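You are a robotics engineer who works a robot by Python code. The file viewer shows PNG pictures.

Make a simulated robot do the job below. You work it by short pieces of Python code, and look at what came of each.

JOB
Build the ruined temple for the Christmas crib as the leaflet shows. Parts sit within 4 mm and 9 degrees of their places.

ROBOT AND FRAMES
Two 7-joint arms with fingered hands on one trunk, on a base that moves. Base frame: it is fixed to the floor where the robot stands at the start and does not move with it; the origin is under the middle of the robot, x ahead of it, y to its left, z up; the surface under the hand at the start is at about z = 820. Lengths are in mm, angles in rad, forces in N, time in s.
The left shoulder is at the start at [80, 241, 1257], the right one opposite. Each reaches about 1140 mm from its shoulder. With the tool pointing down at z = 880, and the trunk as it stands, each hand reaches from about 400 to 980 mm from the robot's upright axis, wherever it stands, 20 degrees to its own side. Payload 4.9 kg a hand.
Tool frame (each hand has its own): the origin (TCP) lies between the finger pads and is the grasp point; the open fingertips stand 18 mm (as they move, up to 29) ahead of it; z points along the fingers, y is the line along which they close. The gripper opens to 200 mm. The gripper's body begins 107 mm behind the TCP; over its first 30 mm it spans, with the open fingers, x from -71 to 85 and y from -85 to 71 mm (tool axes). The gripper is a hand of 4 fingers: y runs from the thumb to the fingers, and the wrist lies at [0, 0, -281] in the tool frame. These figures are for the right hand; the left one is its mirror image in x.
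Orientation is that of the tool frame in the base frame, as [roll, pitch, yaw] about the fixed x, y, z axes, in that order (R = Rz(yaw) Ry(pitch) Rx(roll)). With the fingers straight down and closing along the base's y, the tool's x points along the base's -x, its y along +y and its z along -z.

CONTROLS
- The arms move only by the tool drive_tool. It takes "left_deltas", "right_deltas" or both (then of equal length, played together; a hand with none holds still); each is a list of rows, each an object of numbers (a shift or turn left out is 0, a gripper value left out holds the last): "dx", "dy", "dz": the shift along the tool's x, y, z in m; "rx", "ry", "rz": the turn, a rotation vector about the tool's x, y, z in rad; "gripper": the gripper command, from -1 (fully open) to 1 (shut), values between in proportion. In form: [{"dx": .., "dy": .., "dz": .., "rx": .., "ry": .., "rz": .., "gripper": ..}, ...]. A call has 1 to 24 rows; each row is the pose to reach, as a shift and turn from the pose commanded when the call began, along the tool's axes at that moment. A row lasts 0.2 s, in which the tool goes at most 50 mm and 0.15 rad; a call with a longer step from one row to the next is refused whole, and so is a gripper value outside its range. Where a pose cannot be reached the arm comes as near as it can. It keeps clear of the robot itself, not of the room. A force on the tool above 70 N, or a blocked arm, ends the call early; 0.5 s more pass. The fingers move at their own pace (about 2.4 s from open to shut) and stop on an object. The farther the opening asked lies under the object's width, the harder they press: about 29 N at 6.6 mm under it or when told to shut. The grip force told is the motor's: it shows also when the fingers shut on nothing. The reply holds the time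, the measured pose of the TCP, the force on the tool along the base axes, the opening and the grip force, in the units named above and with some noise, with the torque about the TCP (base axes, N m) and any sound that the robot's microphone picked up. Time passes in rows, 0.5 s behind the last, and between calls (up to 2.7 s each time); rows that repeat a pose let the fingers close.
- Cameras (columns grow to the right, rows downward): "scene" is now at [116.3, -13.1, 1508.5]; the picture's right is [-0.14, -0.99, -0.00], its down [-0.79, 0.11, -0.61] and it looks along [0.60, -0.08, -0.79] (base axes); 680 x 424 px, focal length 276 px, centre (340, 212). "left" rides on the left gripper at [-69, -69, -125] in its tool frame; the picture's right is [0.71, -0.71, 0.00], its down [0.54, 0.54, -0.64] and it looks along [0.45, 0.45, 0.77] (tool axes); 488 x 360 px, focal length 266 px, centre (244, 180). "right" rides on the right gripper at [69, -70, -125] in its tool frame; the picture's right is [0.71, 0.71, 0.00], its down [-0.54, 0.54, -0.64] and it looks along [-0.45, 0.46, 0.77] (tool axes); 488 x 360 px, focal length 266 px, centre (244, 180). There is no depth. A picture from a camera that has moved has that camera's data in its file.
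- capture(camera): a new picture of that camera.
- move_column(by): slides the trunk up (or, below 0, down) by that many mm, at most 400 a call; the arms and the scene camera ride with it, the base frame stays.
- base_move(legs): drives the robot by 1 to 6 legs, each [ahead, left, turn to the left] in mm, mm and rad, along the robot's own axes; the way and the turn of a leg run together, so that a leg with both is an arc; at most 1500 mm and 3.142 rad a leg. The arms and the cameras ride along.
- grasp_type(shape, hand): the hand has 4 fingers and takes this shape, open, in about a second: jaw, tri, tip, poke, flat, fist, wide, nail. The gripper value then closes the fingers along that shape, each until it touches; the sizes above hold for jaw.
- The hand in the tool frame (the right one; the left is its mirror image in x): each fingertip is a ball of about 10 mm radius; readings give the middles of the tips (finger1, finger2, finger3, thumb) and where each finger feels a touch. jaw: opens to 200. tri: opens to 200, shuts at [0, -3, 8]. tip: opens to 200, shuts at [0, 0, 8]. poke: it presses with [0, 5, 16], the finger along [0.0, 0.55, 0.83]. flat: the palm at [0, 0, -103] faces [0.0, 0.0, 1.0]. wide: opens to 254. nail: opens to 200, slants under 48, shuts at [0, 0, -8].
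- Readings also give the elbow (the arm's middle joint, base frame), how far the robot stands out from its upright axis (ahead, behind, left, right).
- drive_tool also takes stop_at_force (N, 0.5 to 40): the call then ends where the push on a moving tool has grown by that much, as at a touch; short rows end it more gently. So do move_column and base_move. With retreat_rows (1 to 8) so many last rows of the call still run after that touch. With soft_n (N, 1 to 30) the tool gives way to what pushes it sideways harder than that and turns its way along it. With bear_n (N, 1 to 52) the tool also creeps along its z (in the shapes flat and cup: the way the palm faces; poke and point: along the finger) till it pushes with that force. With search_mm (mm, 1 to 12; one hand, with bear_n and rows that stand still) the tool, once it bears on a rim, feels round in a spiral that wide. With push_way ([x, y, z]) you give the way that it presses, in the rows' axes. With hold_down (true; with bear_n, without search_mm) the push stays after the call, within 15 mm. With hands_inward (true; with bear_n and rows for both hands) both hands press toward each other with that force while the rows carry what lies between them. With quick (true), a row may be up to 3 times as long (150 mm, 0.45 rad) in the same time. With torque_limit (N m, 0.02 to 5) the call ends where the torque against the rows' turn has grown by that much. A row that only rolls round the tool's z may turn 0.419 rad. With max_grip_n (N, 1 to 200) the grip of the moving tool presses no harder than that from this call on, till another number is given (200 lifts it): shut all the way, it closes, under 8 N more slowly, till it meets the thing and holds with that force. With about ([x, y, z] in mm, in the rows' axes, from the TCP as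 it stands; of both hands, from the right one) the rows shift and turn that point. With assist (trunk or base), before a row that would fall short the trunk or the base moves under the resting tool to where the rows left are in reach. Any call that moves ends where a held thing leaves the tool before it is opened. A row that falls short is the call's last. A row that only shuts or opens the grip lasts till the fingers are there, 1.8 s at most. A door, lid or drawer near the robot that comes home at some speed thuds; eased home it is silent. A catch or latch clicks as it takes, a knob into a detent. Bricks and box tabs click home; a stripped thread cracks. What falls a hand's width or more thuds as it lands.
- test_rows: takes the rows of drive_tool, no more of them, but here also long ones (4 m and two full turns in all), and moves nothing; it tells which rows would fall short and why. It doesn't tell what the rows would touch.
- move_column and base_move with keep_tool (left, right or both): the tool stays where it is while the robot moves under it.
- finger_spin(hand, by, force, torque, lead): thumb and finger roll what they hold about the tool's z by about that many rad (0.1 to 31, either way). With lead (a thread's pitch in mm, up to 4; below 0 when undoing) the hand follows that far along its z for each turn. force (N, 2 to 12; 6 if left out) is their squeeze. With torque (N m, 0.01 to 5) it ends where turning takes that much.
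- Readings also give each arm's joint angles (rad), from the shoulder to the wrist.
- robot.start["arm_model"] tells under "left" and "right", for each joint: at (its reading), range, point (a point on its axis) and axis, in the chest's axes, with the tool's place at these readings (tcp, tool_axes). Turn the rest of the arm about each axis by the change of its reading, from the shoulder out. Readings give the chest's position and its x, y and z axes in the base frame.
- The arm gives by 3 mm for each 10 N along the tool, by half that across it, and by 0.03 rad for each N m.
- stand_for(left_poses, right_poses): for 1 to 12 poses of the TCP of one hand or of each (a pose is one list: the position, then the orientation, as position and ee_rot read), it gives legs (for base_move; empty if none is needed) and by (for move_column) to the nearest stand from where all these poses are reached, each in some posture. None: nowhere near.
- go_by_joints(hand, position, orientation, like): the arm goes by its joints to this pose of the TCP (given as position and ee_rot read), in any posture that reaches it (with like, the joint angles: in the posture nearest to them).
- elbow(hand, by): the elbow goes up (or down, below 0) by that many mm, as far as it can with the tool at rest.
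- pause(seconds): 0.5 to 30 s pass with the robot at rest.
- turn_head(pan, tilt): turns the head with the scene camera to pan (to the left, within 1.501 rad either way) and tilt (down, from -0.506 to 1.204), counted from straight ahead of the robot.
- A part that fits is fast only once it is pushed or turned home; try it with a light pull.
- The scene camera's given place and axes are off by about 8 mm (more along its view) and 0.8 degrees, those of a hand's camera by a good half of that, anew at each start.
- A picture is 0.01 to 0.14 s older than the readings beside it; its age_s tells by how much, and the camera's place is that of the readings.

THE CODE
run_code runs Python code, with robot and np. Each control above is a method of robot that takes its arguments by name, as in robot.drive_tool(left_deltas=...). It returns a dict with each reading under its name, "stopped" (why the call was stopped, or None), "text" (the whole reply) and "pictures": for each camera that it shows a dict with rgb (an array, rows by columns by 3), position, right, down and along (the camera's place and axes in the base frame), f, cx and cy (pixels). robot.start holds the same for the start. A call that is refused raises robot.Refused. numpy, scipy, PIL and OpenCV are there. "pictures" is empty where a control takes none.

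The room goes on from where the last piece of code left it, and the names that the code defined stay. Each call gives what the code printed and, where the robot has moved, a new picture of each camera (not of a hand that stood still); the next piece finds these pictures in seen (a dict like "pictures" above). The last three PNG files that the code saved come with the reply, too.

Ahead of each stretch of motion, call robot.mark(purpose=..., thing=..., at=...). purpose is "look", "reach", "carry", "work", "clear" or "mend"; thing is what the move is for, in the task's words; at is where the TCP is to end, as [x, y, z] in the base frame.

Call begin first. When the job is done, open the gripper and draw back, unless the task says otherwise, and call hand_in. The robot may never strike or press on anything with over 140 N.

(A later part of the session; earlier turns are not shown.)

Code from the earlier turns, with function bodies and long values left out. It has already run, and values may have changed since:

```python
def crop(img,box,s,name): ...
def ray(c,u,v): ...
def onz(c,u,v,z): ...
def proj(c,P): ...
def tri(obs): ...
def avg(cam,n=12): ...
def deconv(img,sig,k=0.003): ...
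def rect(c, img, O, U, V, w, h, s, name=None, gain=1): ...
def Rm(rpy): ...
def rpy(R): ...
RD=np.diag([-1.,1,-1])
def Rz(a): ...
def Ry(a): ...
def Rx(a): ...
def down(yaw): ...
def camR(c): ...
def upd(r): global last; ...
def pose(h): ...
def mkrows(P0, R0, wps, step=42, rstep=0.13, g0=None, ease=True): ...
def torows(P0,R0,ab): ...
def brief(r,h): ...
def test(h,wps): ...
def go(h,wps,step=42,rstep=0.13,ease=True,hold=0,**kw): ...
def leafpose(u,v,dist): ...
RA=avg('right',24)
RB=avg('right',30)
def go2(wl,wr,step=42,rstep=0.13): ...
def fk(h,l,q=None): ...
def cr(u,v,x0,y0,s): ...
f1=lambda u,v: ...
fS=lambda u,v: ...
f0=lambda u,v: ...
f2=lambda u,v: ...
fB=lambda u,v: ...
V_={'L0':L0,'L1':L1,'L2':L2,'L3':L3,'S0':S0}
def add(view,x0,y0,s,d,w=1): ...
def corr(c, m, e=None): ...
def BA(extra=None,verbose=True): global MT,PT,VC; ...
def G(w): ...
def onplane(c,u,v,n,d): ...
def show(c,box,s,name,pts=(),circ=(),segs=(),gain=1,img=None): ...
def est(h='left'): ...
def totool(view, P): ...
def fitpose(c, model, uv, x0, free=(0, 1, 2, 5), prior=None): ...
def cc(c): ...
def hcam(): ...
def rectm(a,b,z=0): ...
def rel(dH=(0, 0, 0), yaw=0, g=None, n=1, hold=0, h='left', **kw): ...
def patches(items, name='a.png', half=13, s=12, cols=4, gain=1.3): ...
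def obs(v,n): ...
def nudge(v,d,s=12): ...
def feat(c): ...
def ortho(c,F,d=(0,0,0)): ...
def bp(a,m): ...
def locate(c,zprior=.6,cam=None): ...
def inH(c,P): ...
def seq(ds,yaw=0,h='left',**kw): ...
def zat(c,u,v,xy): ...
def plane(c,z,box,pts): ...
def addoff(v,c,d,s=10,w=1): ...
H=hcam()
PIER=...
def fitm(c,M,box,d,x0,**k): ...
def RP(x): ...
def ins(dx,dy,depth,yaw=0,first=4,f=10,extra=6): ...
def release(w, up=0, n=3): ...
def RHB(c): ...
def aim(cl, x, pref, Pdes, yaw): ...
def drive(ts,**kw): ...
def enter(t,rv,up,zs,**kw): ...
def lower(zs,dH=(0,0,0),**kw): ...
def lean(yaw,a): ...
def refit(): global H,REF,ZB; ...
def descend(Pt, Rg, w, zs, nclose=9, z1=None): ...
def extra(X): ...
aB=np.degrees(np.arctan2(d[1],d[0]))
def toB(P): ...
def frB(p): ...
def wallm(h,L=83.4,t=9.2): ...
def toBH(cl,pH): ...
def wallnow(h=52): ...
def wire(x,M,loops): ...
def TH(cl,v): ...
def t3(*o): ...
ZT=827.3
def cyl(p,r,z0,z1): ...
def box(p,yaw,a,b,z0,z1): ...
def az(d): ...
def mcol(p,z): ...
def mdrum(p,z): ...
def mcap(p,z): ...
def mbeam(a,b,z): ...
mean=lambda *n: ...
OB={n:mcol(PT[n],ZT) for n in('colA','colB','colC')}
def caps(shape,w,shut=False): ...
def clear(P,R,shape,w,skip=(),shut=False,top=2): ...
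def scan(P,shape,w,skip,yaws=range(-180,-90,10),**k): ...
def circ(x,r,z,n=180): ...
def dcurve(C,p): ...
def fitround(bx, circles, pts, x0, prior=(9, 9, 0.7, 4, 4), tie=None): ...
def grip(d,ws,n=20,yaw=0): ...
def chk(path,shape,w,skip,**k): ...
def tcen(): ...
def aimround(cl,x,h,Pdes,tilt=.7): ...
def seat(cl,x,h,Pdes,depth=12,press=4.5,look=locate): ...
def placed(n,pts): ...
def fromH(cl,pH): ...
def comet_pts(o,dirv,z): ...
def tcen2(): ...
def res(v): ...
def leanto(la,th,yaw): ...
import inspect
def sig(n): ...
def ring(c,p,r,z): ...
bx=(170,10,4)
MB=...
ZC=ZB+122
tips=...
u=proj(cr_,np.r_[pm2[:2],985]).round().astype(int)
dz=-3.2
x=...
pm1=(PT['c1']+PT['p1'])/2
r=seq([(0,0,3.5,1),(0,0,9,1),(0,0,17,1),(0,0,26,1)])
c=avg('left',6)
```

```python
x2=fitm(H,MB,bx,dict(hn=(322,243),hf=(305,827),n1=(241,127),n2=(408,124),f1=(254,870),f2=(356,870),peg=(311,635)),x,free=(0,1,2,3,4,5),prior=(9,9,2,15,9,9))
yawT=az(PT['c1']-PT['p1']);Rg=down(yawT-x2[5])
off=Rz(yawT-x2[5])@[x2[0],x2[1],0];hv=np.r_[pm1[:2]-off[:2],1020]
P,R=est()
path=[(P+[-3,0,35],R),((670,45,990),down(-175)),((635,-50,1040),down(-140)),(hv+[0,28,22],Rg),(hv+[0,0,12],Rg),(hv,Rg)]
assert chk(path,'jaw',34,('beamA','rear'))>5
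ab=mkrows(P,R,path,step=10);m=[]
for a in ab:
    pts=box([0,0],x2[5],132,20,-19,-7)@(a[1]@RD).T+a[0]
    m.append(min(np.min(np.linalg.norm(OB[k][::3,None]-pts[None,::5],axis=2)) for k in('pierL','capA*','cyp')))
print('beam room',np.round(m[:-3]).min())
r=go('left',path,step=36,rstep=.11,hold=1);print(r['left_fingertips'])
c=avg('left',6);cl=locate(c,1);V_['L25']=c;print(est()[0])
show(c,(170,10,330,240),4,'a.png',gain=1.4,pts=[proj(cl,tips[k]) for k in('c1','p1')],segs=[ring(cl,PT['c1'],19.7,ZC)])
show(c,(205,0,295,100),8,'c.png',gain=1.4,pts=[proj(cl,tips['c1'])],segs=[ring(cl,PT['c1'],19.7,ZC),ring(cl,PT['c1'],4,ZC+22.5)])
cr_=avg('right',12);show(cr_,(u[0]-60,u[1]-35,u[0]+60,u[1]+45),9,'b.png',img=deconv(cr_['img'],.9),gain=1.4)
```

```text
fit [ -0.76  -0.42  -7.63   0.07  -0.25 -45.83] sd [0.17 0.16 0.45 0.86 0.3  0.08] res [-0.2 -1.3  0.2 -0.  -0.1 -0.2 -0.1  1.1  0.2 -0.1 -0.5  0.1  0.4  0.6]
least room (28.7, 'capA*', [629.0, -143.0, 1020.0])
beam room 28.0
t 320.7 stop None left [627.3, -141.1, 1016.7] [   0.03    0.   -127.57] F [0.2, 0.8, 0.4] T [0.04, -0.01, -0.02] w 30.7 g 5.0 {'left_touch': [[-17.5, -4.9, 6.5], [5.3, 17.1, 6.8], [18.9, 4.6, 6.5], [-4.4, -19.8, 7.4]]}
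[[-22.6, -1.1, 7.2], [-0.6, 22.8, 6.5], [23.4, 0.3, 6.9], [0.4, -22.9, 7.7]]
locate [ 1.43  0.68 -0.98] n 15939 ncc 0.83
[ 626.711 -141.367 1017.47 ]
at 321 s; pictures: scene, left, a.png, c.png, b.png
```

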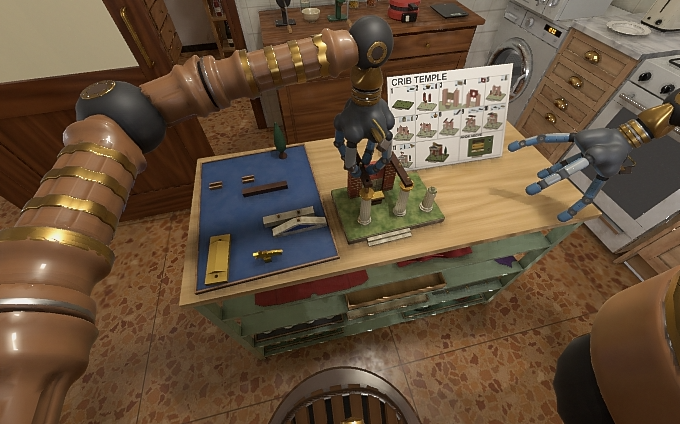

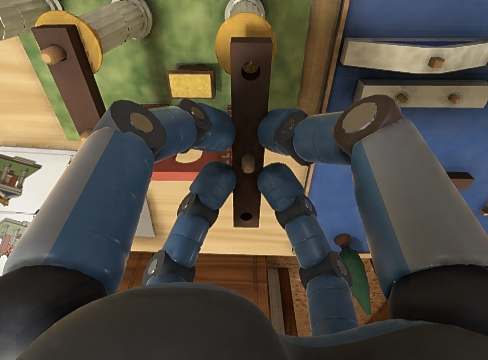

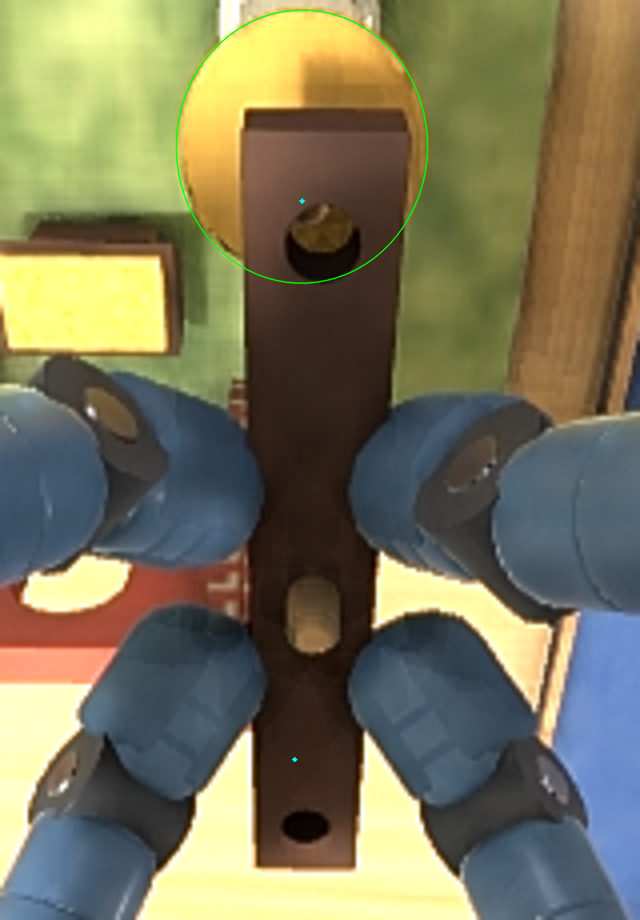

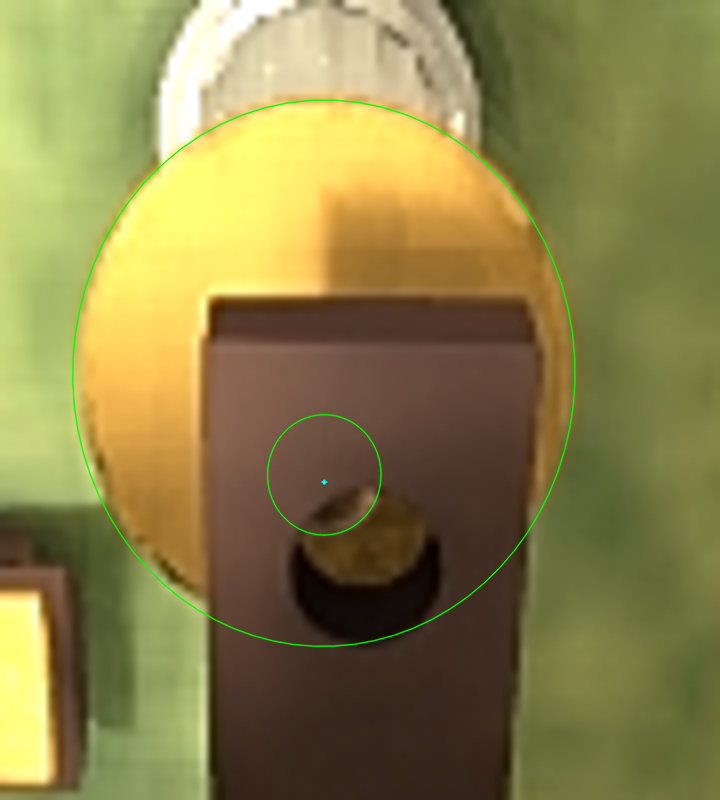

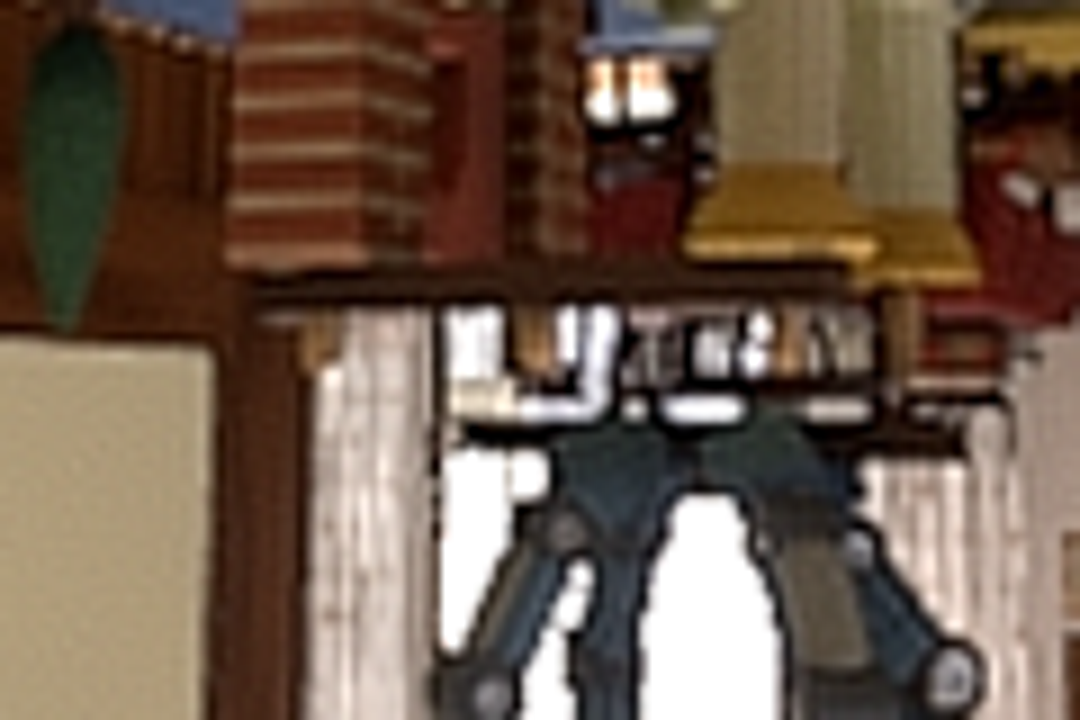

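```python
x=fitm(H,MB,bx,dict(hn=(323,243),hf=(306,826),n1=(242,129),n2=(409,130),f1=(255,868),f2=(356,868),peg=(313,636)),x2,free=(0,1,2,3,4,5),prior=(9,9,1,15,9,9))
ca=tips['c1']+[-.2,.2,0];pa=tips['p1'].copy()
Pd=(ca+pa)/2;Pd[2]=ZC+24.5
t,rv,up=aim(cl,x,(0,0,-11),Pd,az(ca-pa))
robot.mark(purpose='work',thing='second side beam onto capital and pier pegs',at=[float(hv[0]),float(hv[1]),ZC+19])
r=drive([(t*[.7,.7,1]+up*6,rv*.7),(t+up*3.5,rv),(t+up*2,rv),(t-up*.5,rv),(t-up*4,rv),(t-up*4,rv),(t-up*4,rv)]);print(est()[0])
if r['left_mean force'][2]<1.5:
    dz=ZC+11-x[2]-est()[0][2]-1.5;print(dz)
    r=lower([dz*.25,dz*.55,dz*.8,dz*.93,dz,dz,dz]);print(est()[0])
c=avg('left',4);cl=locate(c,1);show(c,(170,10,330,240),4,'a.png',gain=1.4)
cr_=avg('right',12);show(cr_,(u[0]-60,u[1]-35,u[0]+60,u[1]+45),9,'b.png',img=deconv(cr_['img'],.9),gain=1.4)
```

```text
fit [ -1.11  -0.28  -8.05   0.1   -0.53 -45.84] sd [0.16 0.15 0.43 0.86 0.29 0.08] res [-0.1 -0.7  0.1 -0.2  0.1  0.1 -0.1  0.4  0.2 -0.1 -0.4  0.1  0.2  0.4]
shift [ 0.98  2.25 -8.91] turn [ 0.26  0.45 -0.01]
t 322.3 stop None left [630.8, -145.0, 1006.1] [   0.44    0.46 -127.75] F [-0.4, -0.6, 2.3] T [0.02, -0.14, -0.01] w 31.1 g 5.0 {'left_mean force': [0.02, 0.03, 2.18], 'left_touch': [[-18.0, -6.0, 6.7], [3.5, 17.2, 6.8], [19.1, 3.7, 6.5], [-4.3, -20.4, 6.5]], 'right_mean force': [-0.13, -0.23, -0.02]}
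[ 629.878 -144.337 1006.792]
locate [ 1.28 -0.2  -0.64] n 15166 ncc 0.84
at 322 s; pictures: scene, left, a.png, b.png
```

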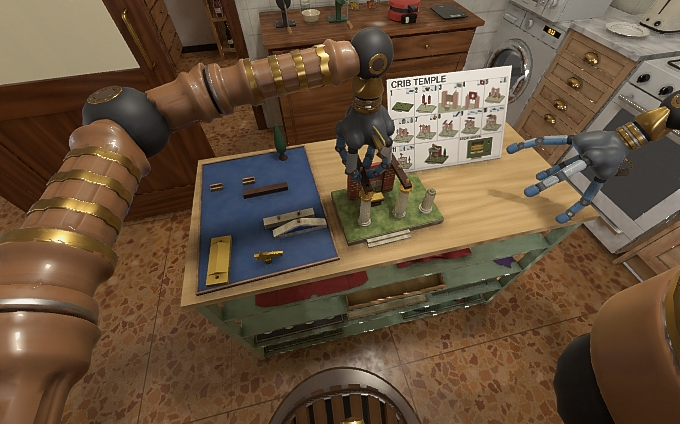

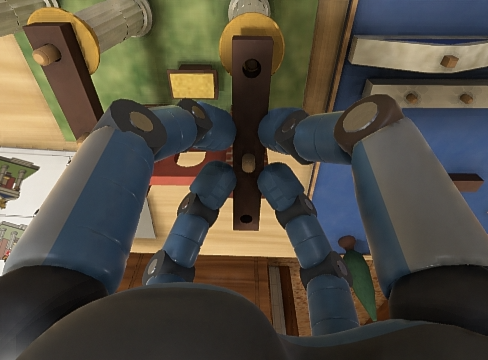

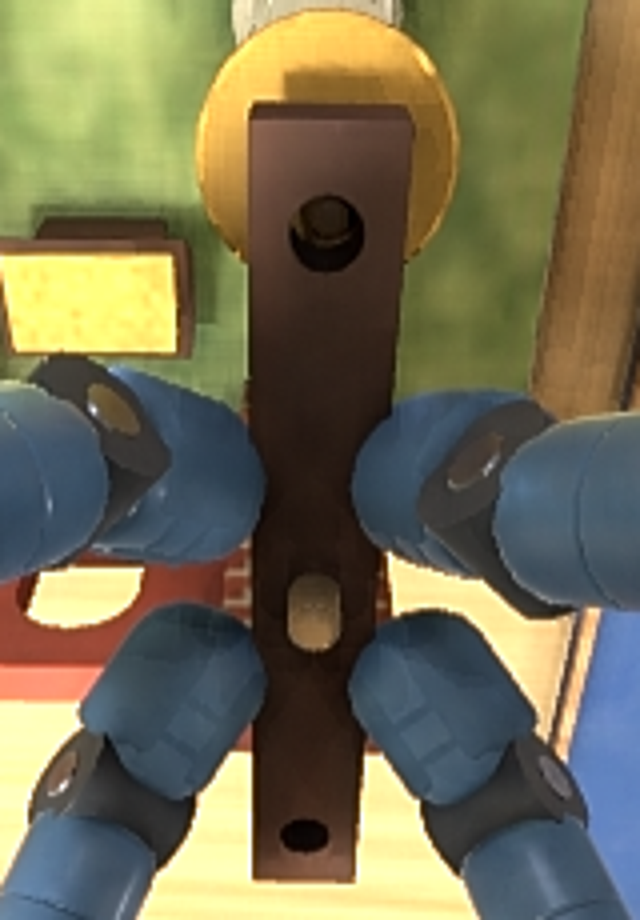

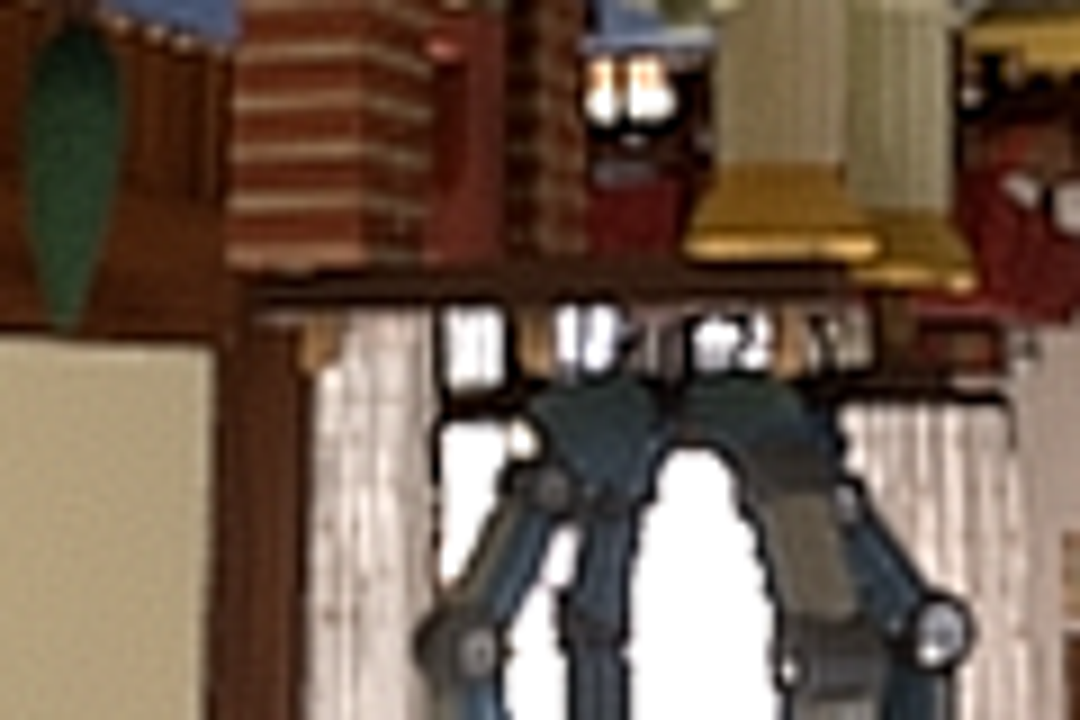

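```python
x=fitm(H,MB,bx,dict(hn=(327,234),hf=(304,835),n1=(249,119),n2=(414,121),f1=(253,879),f2=(356,881),peg=(314,632)),x,free=(0,1,2,3,4,5),prior=(9,9,1,15,9,9))
for k,n in(('hn','c1'),('hf','p1')):
    q=fromH(cl,x[:3]+RP(x)@(np.array(MB[k])-[0,0,11]));print(k,q,q-tips[n])
print(PIER)
Rt=Rz(aB-90)
def sq(p,a,z): return np.array([np.r_[p[:2],z]+Rt@[i*a,j*a,0] for i,j in((1,1),(1,-1),(-1,-1),(-1,1),(1,1))])
c=avg('left',10)
show(c,(205,130,295,240),8,'a.png',gain=1.4,pts=[proj(cl,tips['p1'])],segs=[proj(cl,sq(PT['p1'],15.5,ZC))])
show(c,(205,0,295,100),8,'c.png',gain=1.4,pts=[proj(cl,tips['c1'])],segs=[ring(cl,PT['c1'],19.7,ZC),ring(cl,PT['c1'],4,ZC+22.5)])
```

```text
fit [ -0.95  -0.75  -7.79  -0.57   2.19 -46.28] sd [0.15 0.14 0.41 0.88 0.29 0.08] res [ 0.1 -0.7  0.4 -0.1  0.1 -0.  -0.2  0.5  0.2 -0.  -0.5  0.   0.1  0.4]
hn [ 577.709 -148.552  985.437] [ 1.493 -0.132 -3.392]
hf [ 684.164 -137.122  990.777] [ 1.604 -1.119  0.949]
{'n': (19.4, 15.7, 0), 'r': (19.4, -15.7, 0), 'l': (-15.7, 15.7, 0), 'f': (-15.7, -15.7, 0), 'nb': (19.4, 15.7, -122), 'lb': (-15.7, 15.7, -122), 'rb': (19.4, -15.7, -122), 'fb': (-15.7, -15.7, -122)}
at 322 s; pictures: a.png, c.png
```

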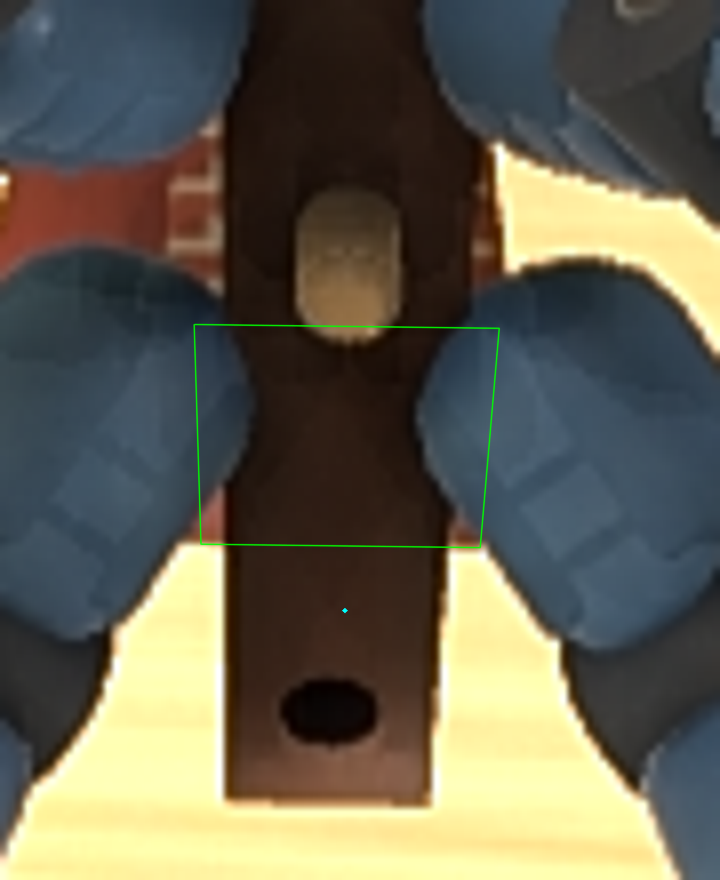

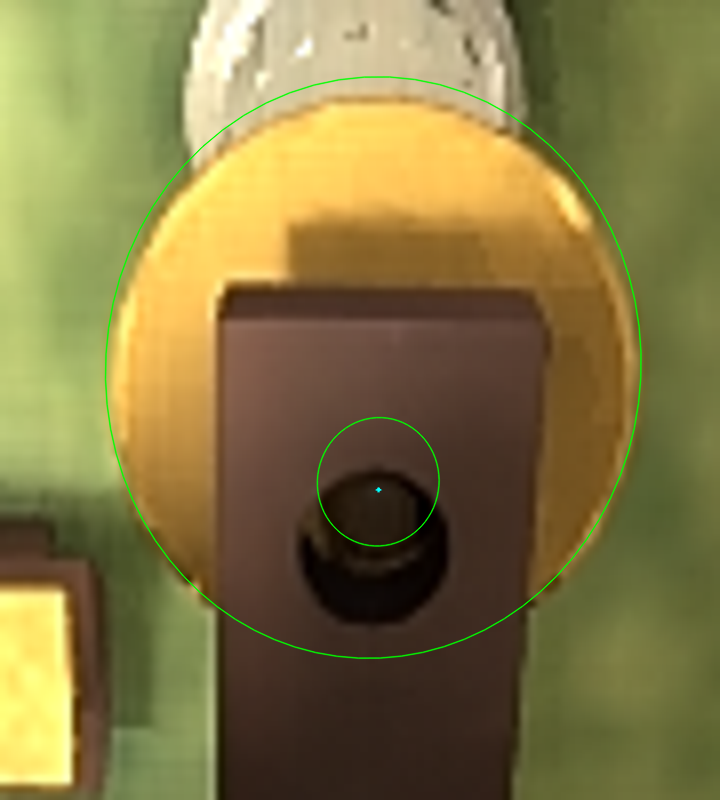

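```python
v=RHB(cl)@[-1.7,1.4,0];up=RHB(cl)@[0,0,1.];z3=(0,0,0)
r=drive([(up*2.5+v*.3,z3),(up*3.5+v,z3),(up*2.5+v,z3),(up*0+v,z3),(-up*2+v,z3),(-up*2+v,z3),(-up*2+v,z3)]);print(est()[0])
if r['left_mean force'][2]<1.3:
    dz=ZC+11-x[2]-est()[0][2]-1.5;print(dz)
    r=lower([dz*.25,dz*.55,dz*.8,dz*.93,dz,dz,dz]);print(est()[0])
c=avg('left',4);cl=locate(c,1);show(c,(170,10,330,240),4,'a.png',gain=1.4)
cr_=avg('right',12);show(cr_,(u[0]-60,u[1]-35,u[0]+60,u[1]+45),9,'b.png',img=deconv(cr_['img'],.9),gain=1.4)
```

```text
t 324.0 stop None left [629.5, -142.6, 1004.3] [   0.32    0.17 -127.75] F [-0.5, 0.2, -0.5] T [0.02, 0.01, -0.02] w 31.0 g 4.5 {'left_mean force': [-0.47, 0.09, -0.3], 'left_touch': [[-16.4, -5.5, 7.0], [3.6, 17.2, 7.4], [18.9, 3.3, 7.0], [-3.8, -19.8, 7.5]], 'right_mean force': [0.18, 0.51, -0.2]}
[ 629.74  -142.456 1004.048]
-21.92582237110446
t 325.5 stop None left [629.0, -142.8, 985.1] [   0.32    0.17 -127.75] F [-1.1, -0.2, 6.7] T [0.01, 0.0, 0.01] w 31.0 g 4.9 {'left_mean force': [-0.99, -0.51, 6.57], 'left_touch': [[-17.1, -6.7, 7.1], [3.5, 17.3, 6.7], [18.5, 3.4, 6.9], [-3.9, -20.4, 7.0]], 'right_mean force': [-0.12, 0.13, 0.28]}
[ 628.19  -141.856  984.898]
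locate [ 1.11 -0.97 -0.14] n 15030 ncc 0.85
at 326 s; pictures: scene, left, a.png, b.png
```

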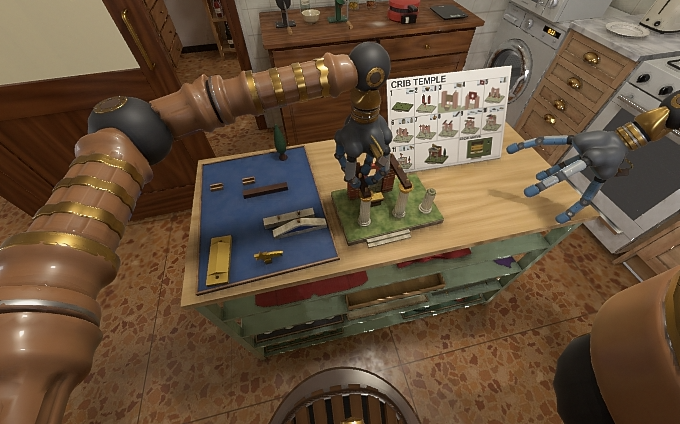

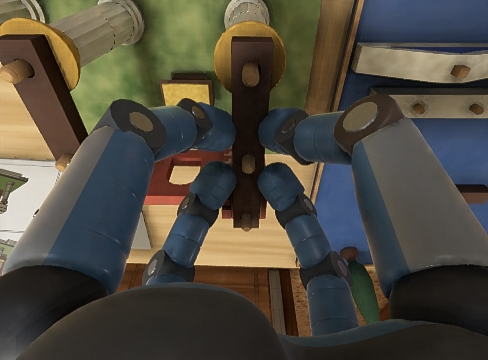

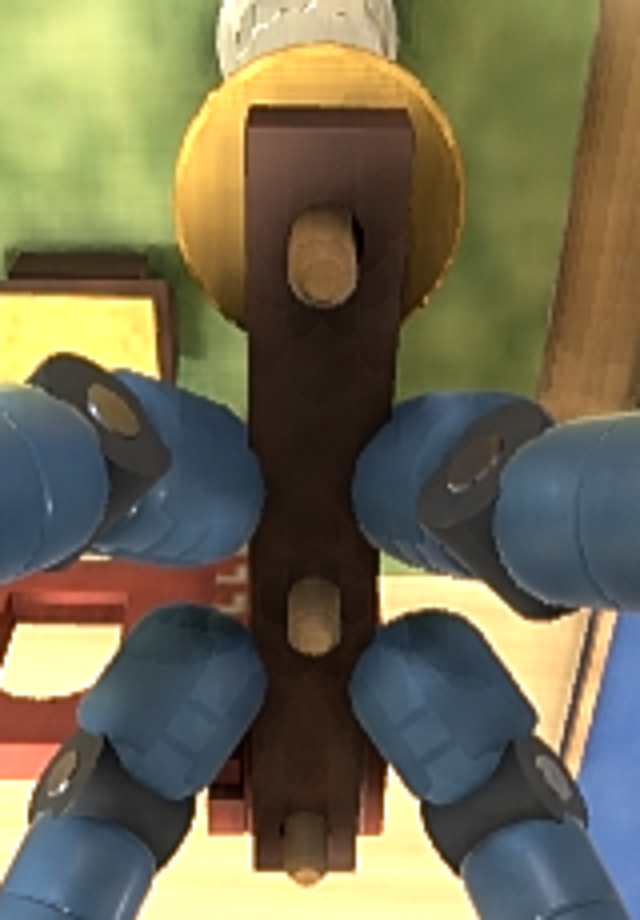

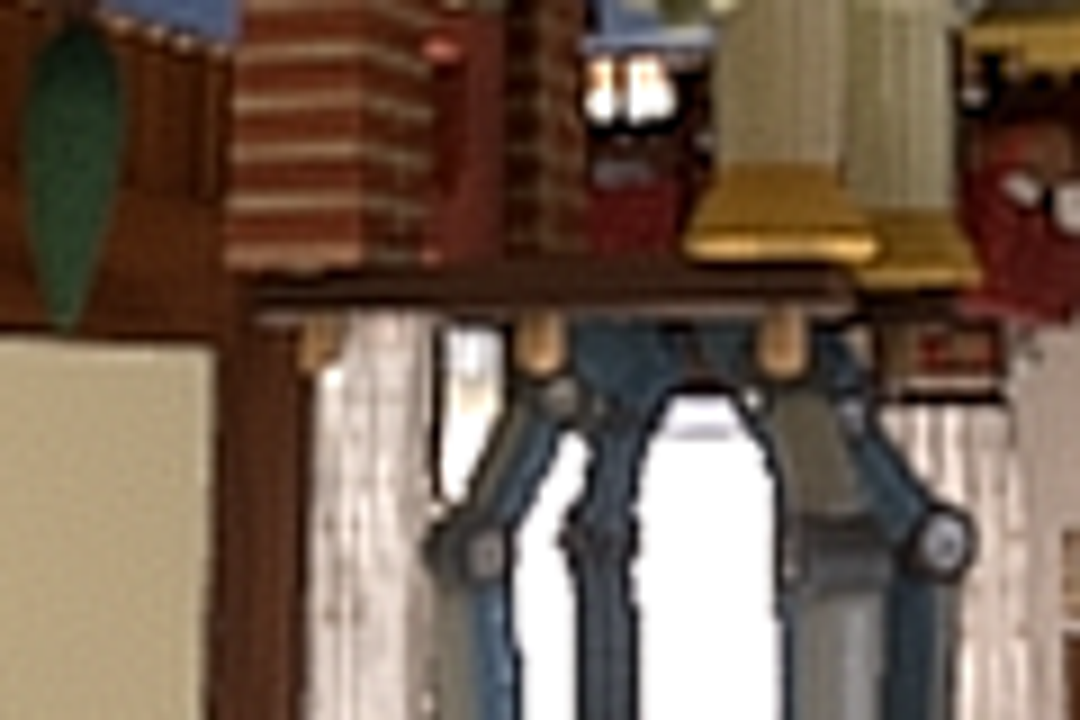

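```python
V_['L26']=c
print(list(V_));import os;print(sorted(os.listdir('.')))
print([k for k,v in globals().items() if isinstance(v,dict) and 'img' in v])
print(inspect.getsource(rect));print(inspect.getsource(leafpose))
show(V_['L25'],(330,25,488,120),8,'a.png',gain=1.5)
```

```text
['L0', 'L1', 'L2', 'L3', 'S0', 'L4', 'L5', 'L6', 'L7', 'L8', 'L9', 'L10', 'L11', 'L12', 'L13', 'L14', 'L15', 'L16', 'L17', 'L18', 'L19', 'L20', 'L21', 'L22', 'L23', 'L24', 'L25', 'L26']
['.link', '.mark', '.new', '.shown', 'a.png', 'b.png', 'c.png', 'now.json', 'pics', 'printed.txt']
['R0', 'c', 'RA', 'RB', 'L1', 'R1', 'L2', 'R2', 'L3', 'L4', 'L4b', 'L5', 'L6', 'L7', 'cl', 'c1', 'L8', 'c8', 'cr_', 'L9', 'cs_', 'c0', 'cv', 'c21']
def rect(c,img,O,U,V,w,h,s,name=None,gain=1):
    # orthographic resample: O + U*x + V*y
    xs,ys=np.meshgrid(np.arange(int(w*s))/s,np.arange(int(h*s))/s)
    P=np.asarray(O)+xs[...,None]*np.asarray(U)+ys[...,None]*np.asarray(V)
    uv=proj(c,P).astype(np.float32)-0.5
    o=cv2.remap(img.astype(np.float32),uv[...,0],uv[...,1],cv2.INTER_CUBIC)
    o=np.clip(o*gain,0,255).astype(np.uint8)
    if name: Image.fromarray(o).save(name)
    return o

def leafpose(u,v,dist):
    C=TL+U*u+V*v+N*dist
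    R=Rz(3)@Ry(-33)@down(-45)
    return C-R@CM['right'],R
at 326 s; pictures: a.png
```

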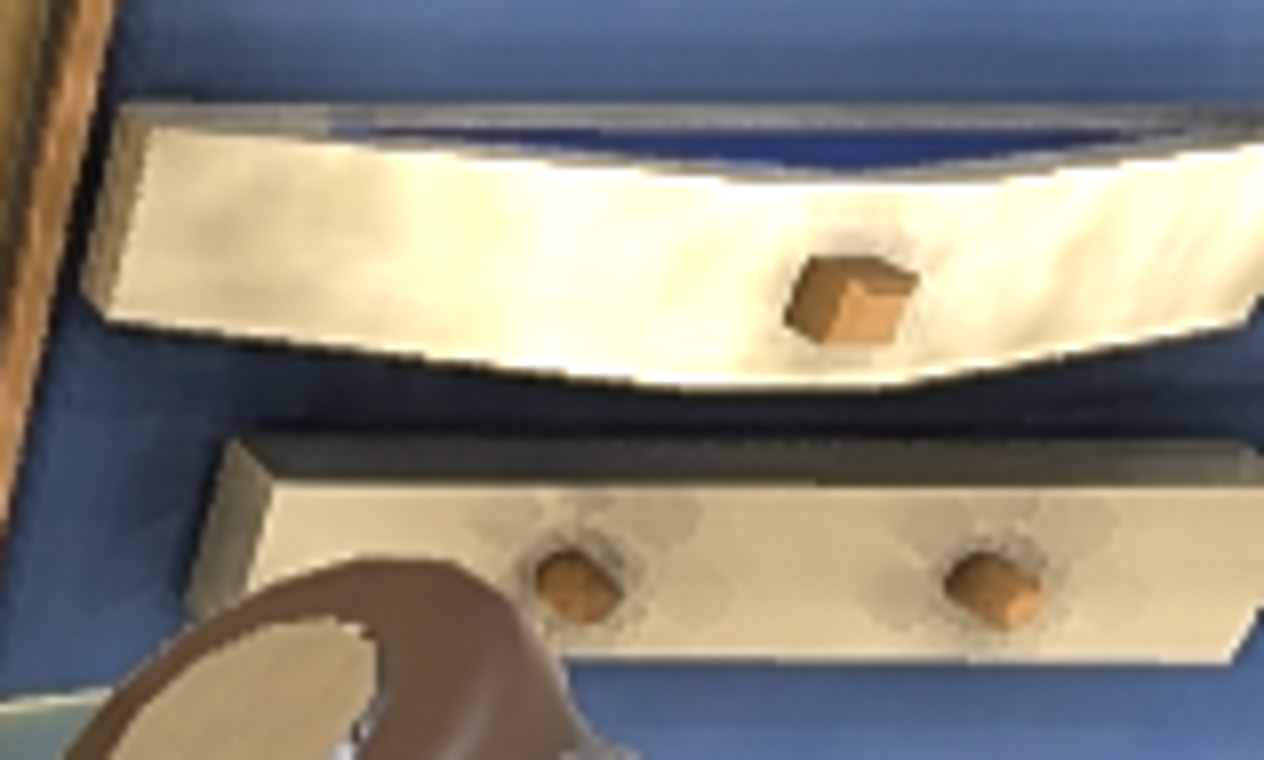

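```python
for k,nm in((RA,'a.png'),(RB,'b.png')):
    show(k,(0,0,488,360),3,nm,img=deconv(k['img'],.9),gain=1.0)
```

```text
at 326 s; pictures: a.png, b.png
```

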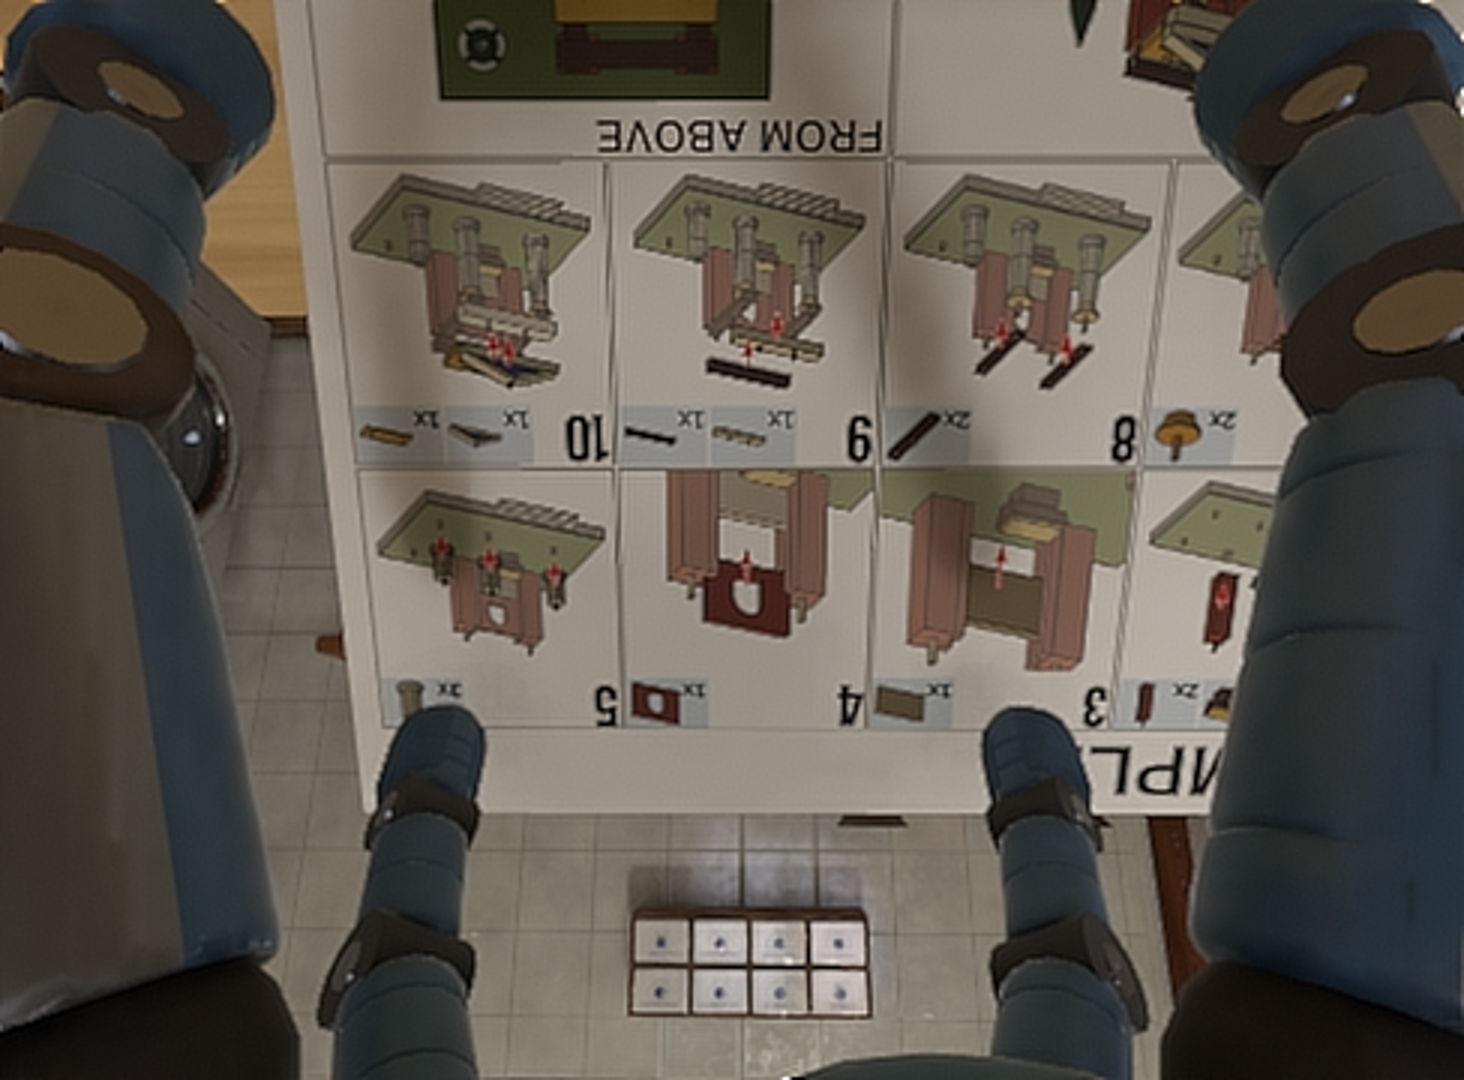

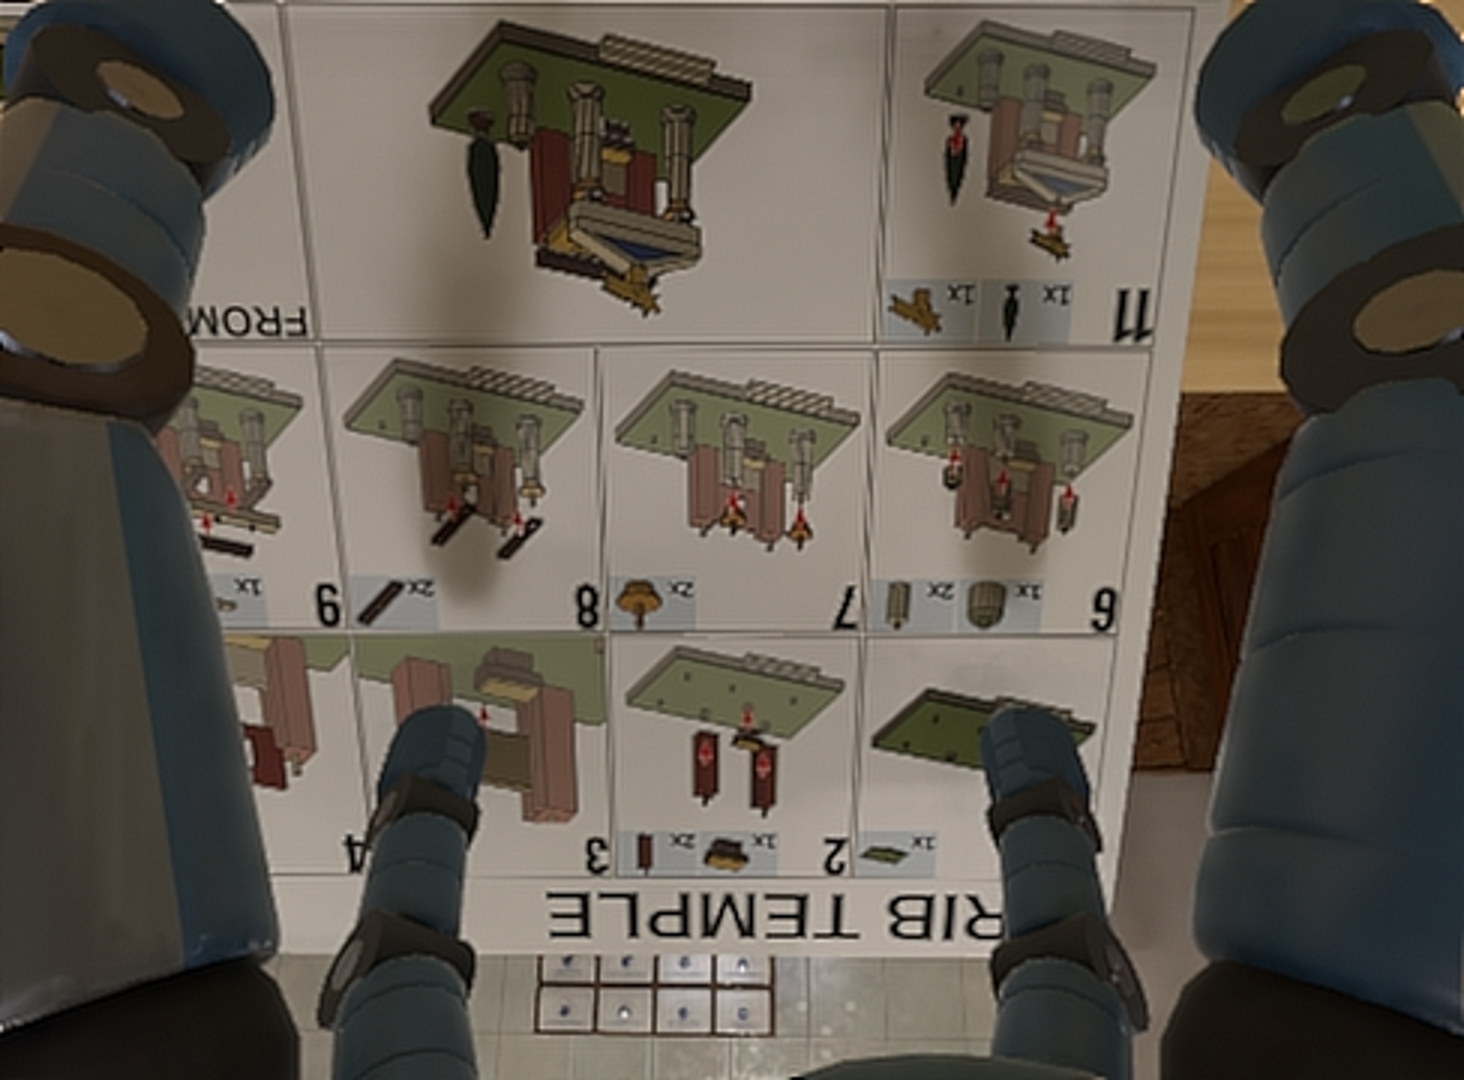

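```python
cl=locate(V_['L26'],1)
xb=fitm(H,MB,bx,dict(n1=(246,127),n2=(413,127),f1=(254,870),f2=(356,871),peg=(314,636)),x,free=(0,1,2,3,4,5),prior=(9,9,1,15,9,9))
BL={k:fromH(cl,xb[:3]+RP(xb)@MB[k]) for k in('hn','hf','peg')};print(BL,plane(cl,ZC+24.5,bx,[(322,277),(305,868)]))
placed('beamA',mbeam(PT['c1'],PT['p1'],ZC+1))
mR=np.mean([PT['rb%d'%i] for i in(1,2,3,4)],0);aR=az(PT['rb1']+PT['rb2']-PT['rb3']-PT['rb4']);Rg=down(aR-315);print(mR,aR)
print(clear(np.r_[mR[:2],ZT+20],Rg,'jaw',54,('rear',)),clear(np.r_[(PT['p1']+PT['p2'])[:2]/2,ZC+12+19],Rg,'jaw',54,(),top=4))
robot.mark(purpose='clear',thing='second side beam',at=[628,-142,1025])
r=seq([(0,0,2,G(48)),(0,0,4,G(48)),(0,0,5,G(48))])
robot.mark(purpose='reach',thing='rear beam',at=[float(mR[0]),float(mR[1]),ZT+20])
P,R=est()
path=[(P+[0,0,25],R,G(48)),(P+[5,28,42],R,G(50)),((690,0,1005),down(-175),G(54)),((750,125,925),Rg,G(54)),((mR[0],mR[1],890),Rg,G(54)),((mR[0],mR[1],ZT+46),Rg,G(54))]
assert chk(path,'jaw',50,('beamA*','rear'))>3
r=go('left',path,step=44,hold=1)
c=avg('left',6);cl=cc(c);V_['L27']=c;print(est()[0],inH(cl,mR),r['left_fingertips'])
show(c,(170,0,330,240),4,'a.png',gain=1.5,pts=[proj(cl,PT['rb%d'%i]) for i in(1,2,3,4)])
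```

```text
locate [ 1.11 -0.97 -0.14] n 15030 ncc 0.85
fit [ -1.04  -0.62  -7.84  -0.04   0.02 -46.06] sd [0.17 0.15 0.43 0.88 0.3  0.1 ] res [ 0.  -0.4 -0.2  0.3  0.3 -0.  -0.4  0.   0.2  0.1]
{'hn': array([ 575.701, -146.637,  976.46 ]), 'hf': array([ 682.256, -134.935,  977.376]), 'peg': array([ 628.879, -140.764,  988.217])} [[ 576.201 -147.194  989.329]
 [ 679.831 -135.525  989.329]]
[755.382 143.228 843.779] 96.75300251218243
[(7.6, 'holders'), (68.3, 'arch')] [(8.3, 'beamA*'), (8.7, 'beamB*'), (14.6, 'pierL'), (14.6, 'pierR')]
t 326.6 stop None left [630.7, -142.0, 987.7] [   0.32    0.23 -127.52] F [-0.1, -0.3, 0.2] T [-0.02, -0.01, 0.0] w 47.8 g 0.1 {}
least room (11.5, 'pierL', [631.0, -142.0, 994.0])
t 330.3 stop None left [752.8, 142.1, 873.1] [ -0.21  -0.06 141.61] F [-0.9, 0.1, -1.0] T [-0.01, 0.05, 0.04] w 53.7 g 0.0 {}
[753.308 143.499 874.092] [ -2.049   0.482 -31.4  ] [[-37.0, 0.3, 8.3], [-0.9, 36.7, 8.4], [37.4, 0.4, 8.3], [0.2, -36.8, 8.2]]
at 330 s; pictures: scene, left, a.png
```

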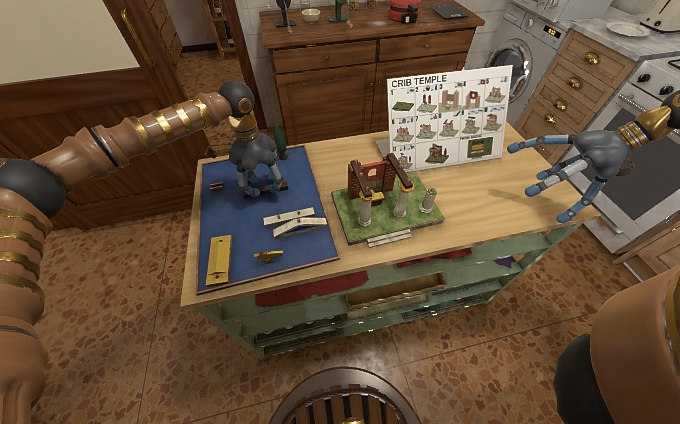

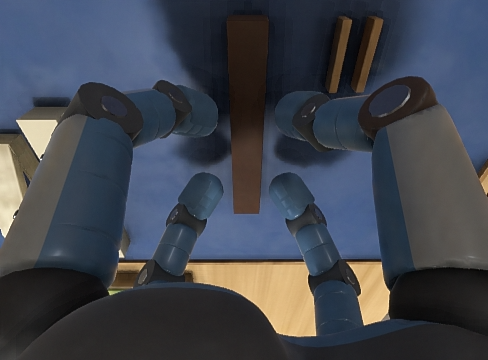

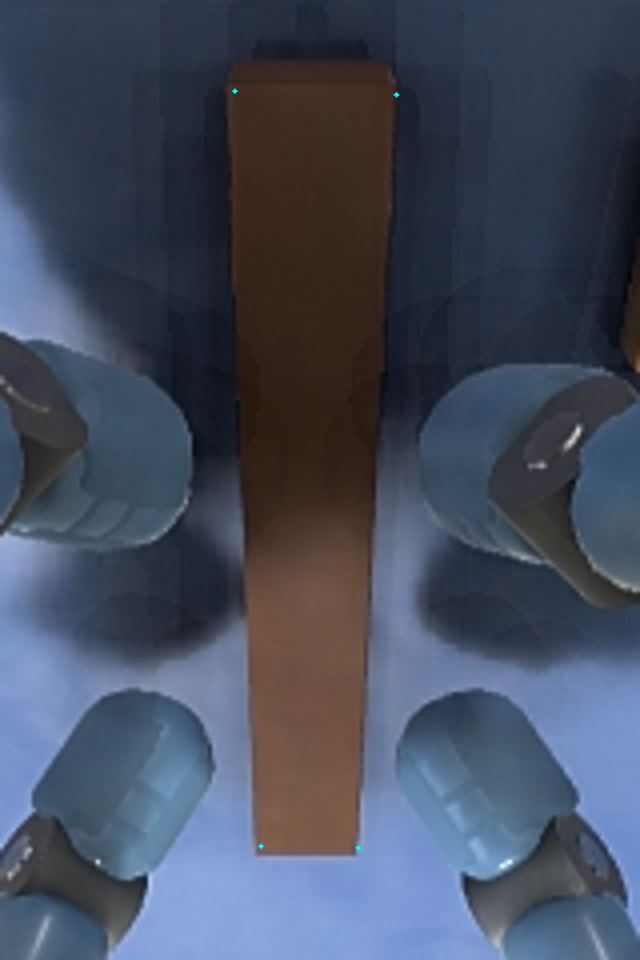

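```python
bx=(170,0,4)
Q=plane(cl,843.8,bx,[(228,84),(398,85),(255,855),(357,855)]);LR=np.linalg.norm(Q[0]+Q[1]-Q[2]-Q[3])/2;WR=(np.linalg.norm(Q[0]-Q[1])+np.linalg.norm(Q[2]-Q[3]))/2
print(LR,WR,np.linalg.norm(Q[0]-Q[1]),np.linalg.norm(Q[2]-Q[3]),zat(cl,*cr(311,61.5,*bx),(Q[0]+Q[1])/2))
def barm(L,W,h): return {'n1':(L/2,W/2,0),'n2':(L/2,-W/2,0),'f1':(-L/2,W/2,0),'f2':(-L/2,-W/2,0),'n1b':(L/2,W/2,-h),'n2b':(L/2,-W/2,-h)}
MR=barm(LR,WR,16)
x=fitm(H,MR,bx,dict(n1=(228,84),n2=(398,85),f1=(255,855),f2=(357,855)),[-2,0,inH(cl,mR)[2],0,0,-45],free=(0,1,2,5),prior=(9,9,.3,1,1,9))
d=(x[0],x[1]+.3,x[2]+3.8)
r=seq([(d[0]*.7,d[1]*.7,-6,G(54)),(d[0],d[1],-15,G(54)),(d[0],d[1],d[2]+4,G(52)),d+(G(49),),d+(G(45),),d+(G(43),),d+(1,),d+(1,)],yaw=x[5]+45,max_grip_n=8);print(r['left_fingertips'],est()[0])
c=avg('left',6);show(c,(170,0,330,250),4,'a.png',gain=1.6)
```

```text
145.8748777937494 22.263357175194955 22.275358991657647 22.251355358732265 (np.float64(824.4), np.float64(0.1))
fit [ -2.12   1.41 -31.3    0.     0.   -45.16] sd [0.12 0.12 0.23 0.1 ] res [-0.   0.1  0.  -0.1 -0.  -0.1 -0.  -0.1]
t 332.8 stop None left [755.5, 140.0, 846.9] [ -0.15   0.06 141.78] F [-0.1, 0.3, -0.5] T [-0.04, 0.0, -0.02] w 42.4 g 7.9 {'left_mean force': [-0.11, -0.15, 0.06], 'left_touch': [[-19.1, -3.5, 6.1], [4.0, 19.7, 5.2], [20.6, 3.9, 6.6], [-6.2, -21.9, 5.4]], 'right_mean force': [0.19, 0.03, -0.04]}
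[[-24.6, 0.5, 5.4], [-0.8, 25.8, 5.1], [23.8, -0.9, 5.7], [-0.1, -26.2, 6.3]] [755.413 140.59  846.945]
at 333 s; pictures: scene, left, a.png
```

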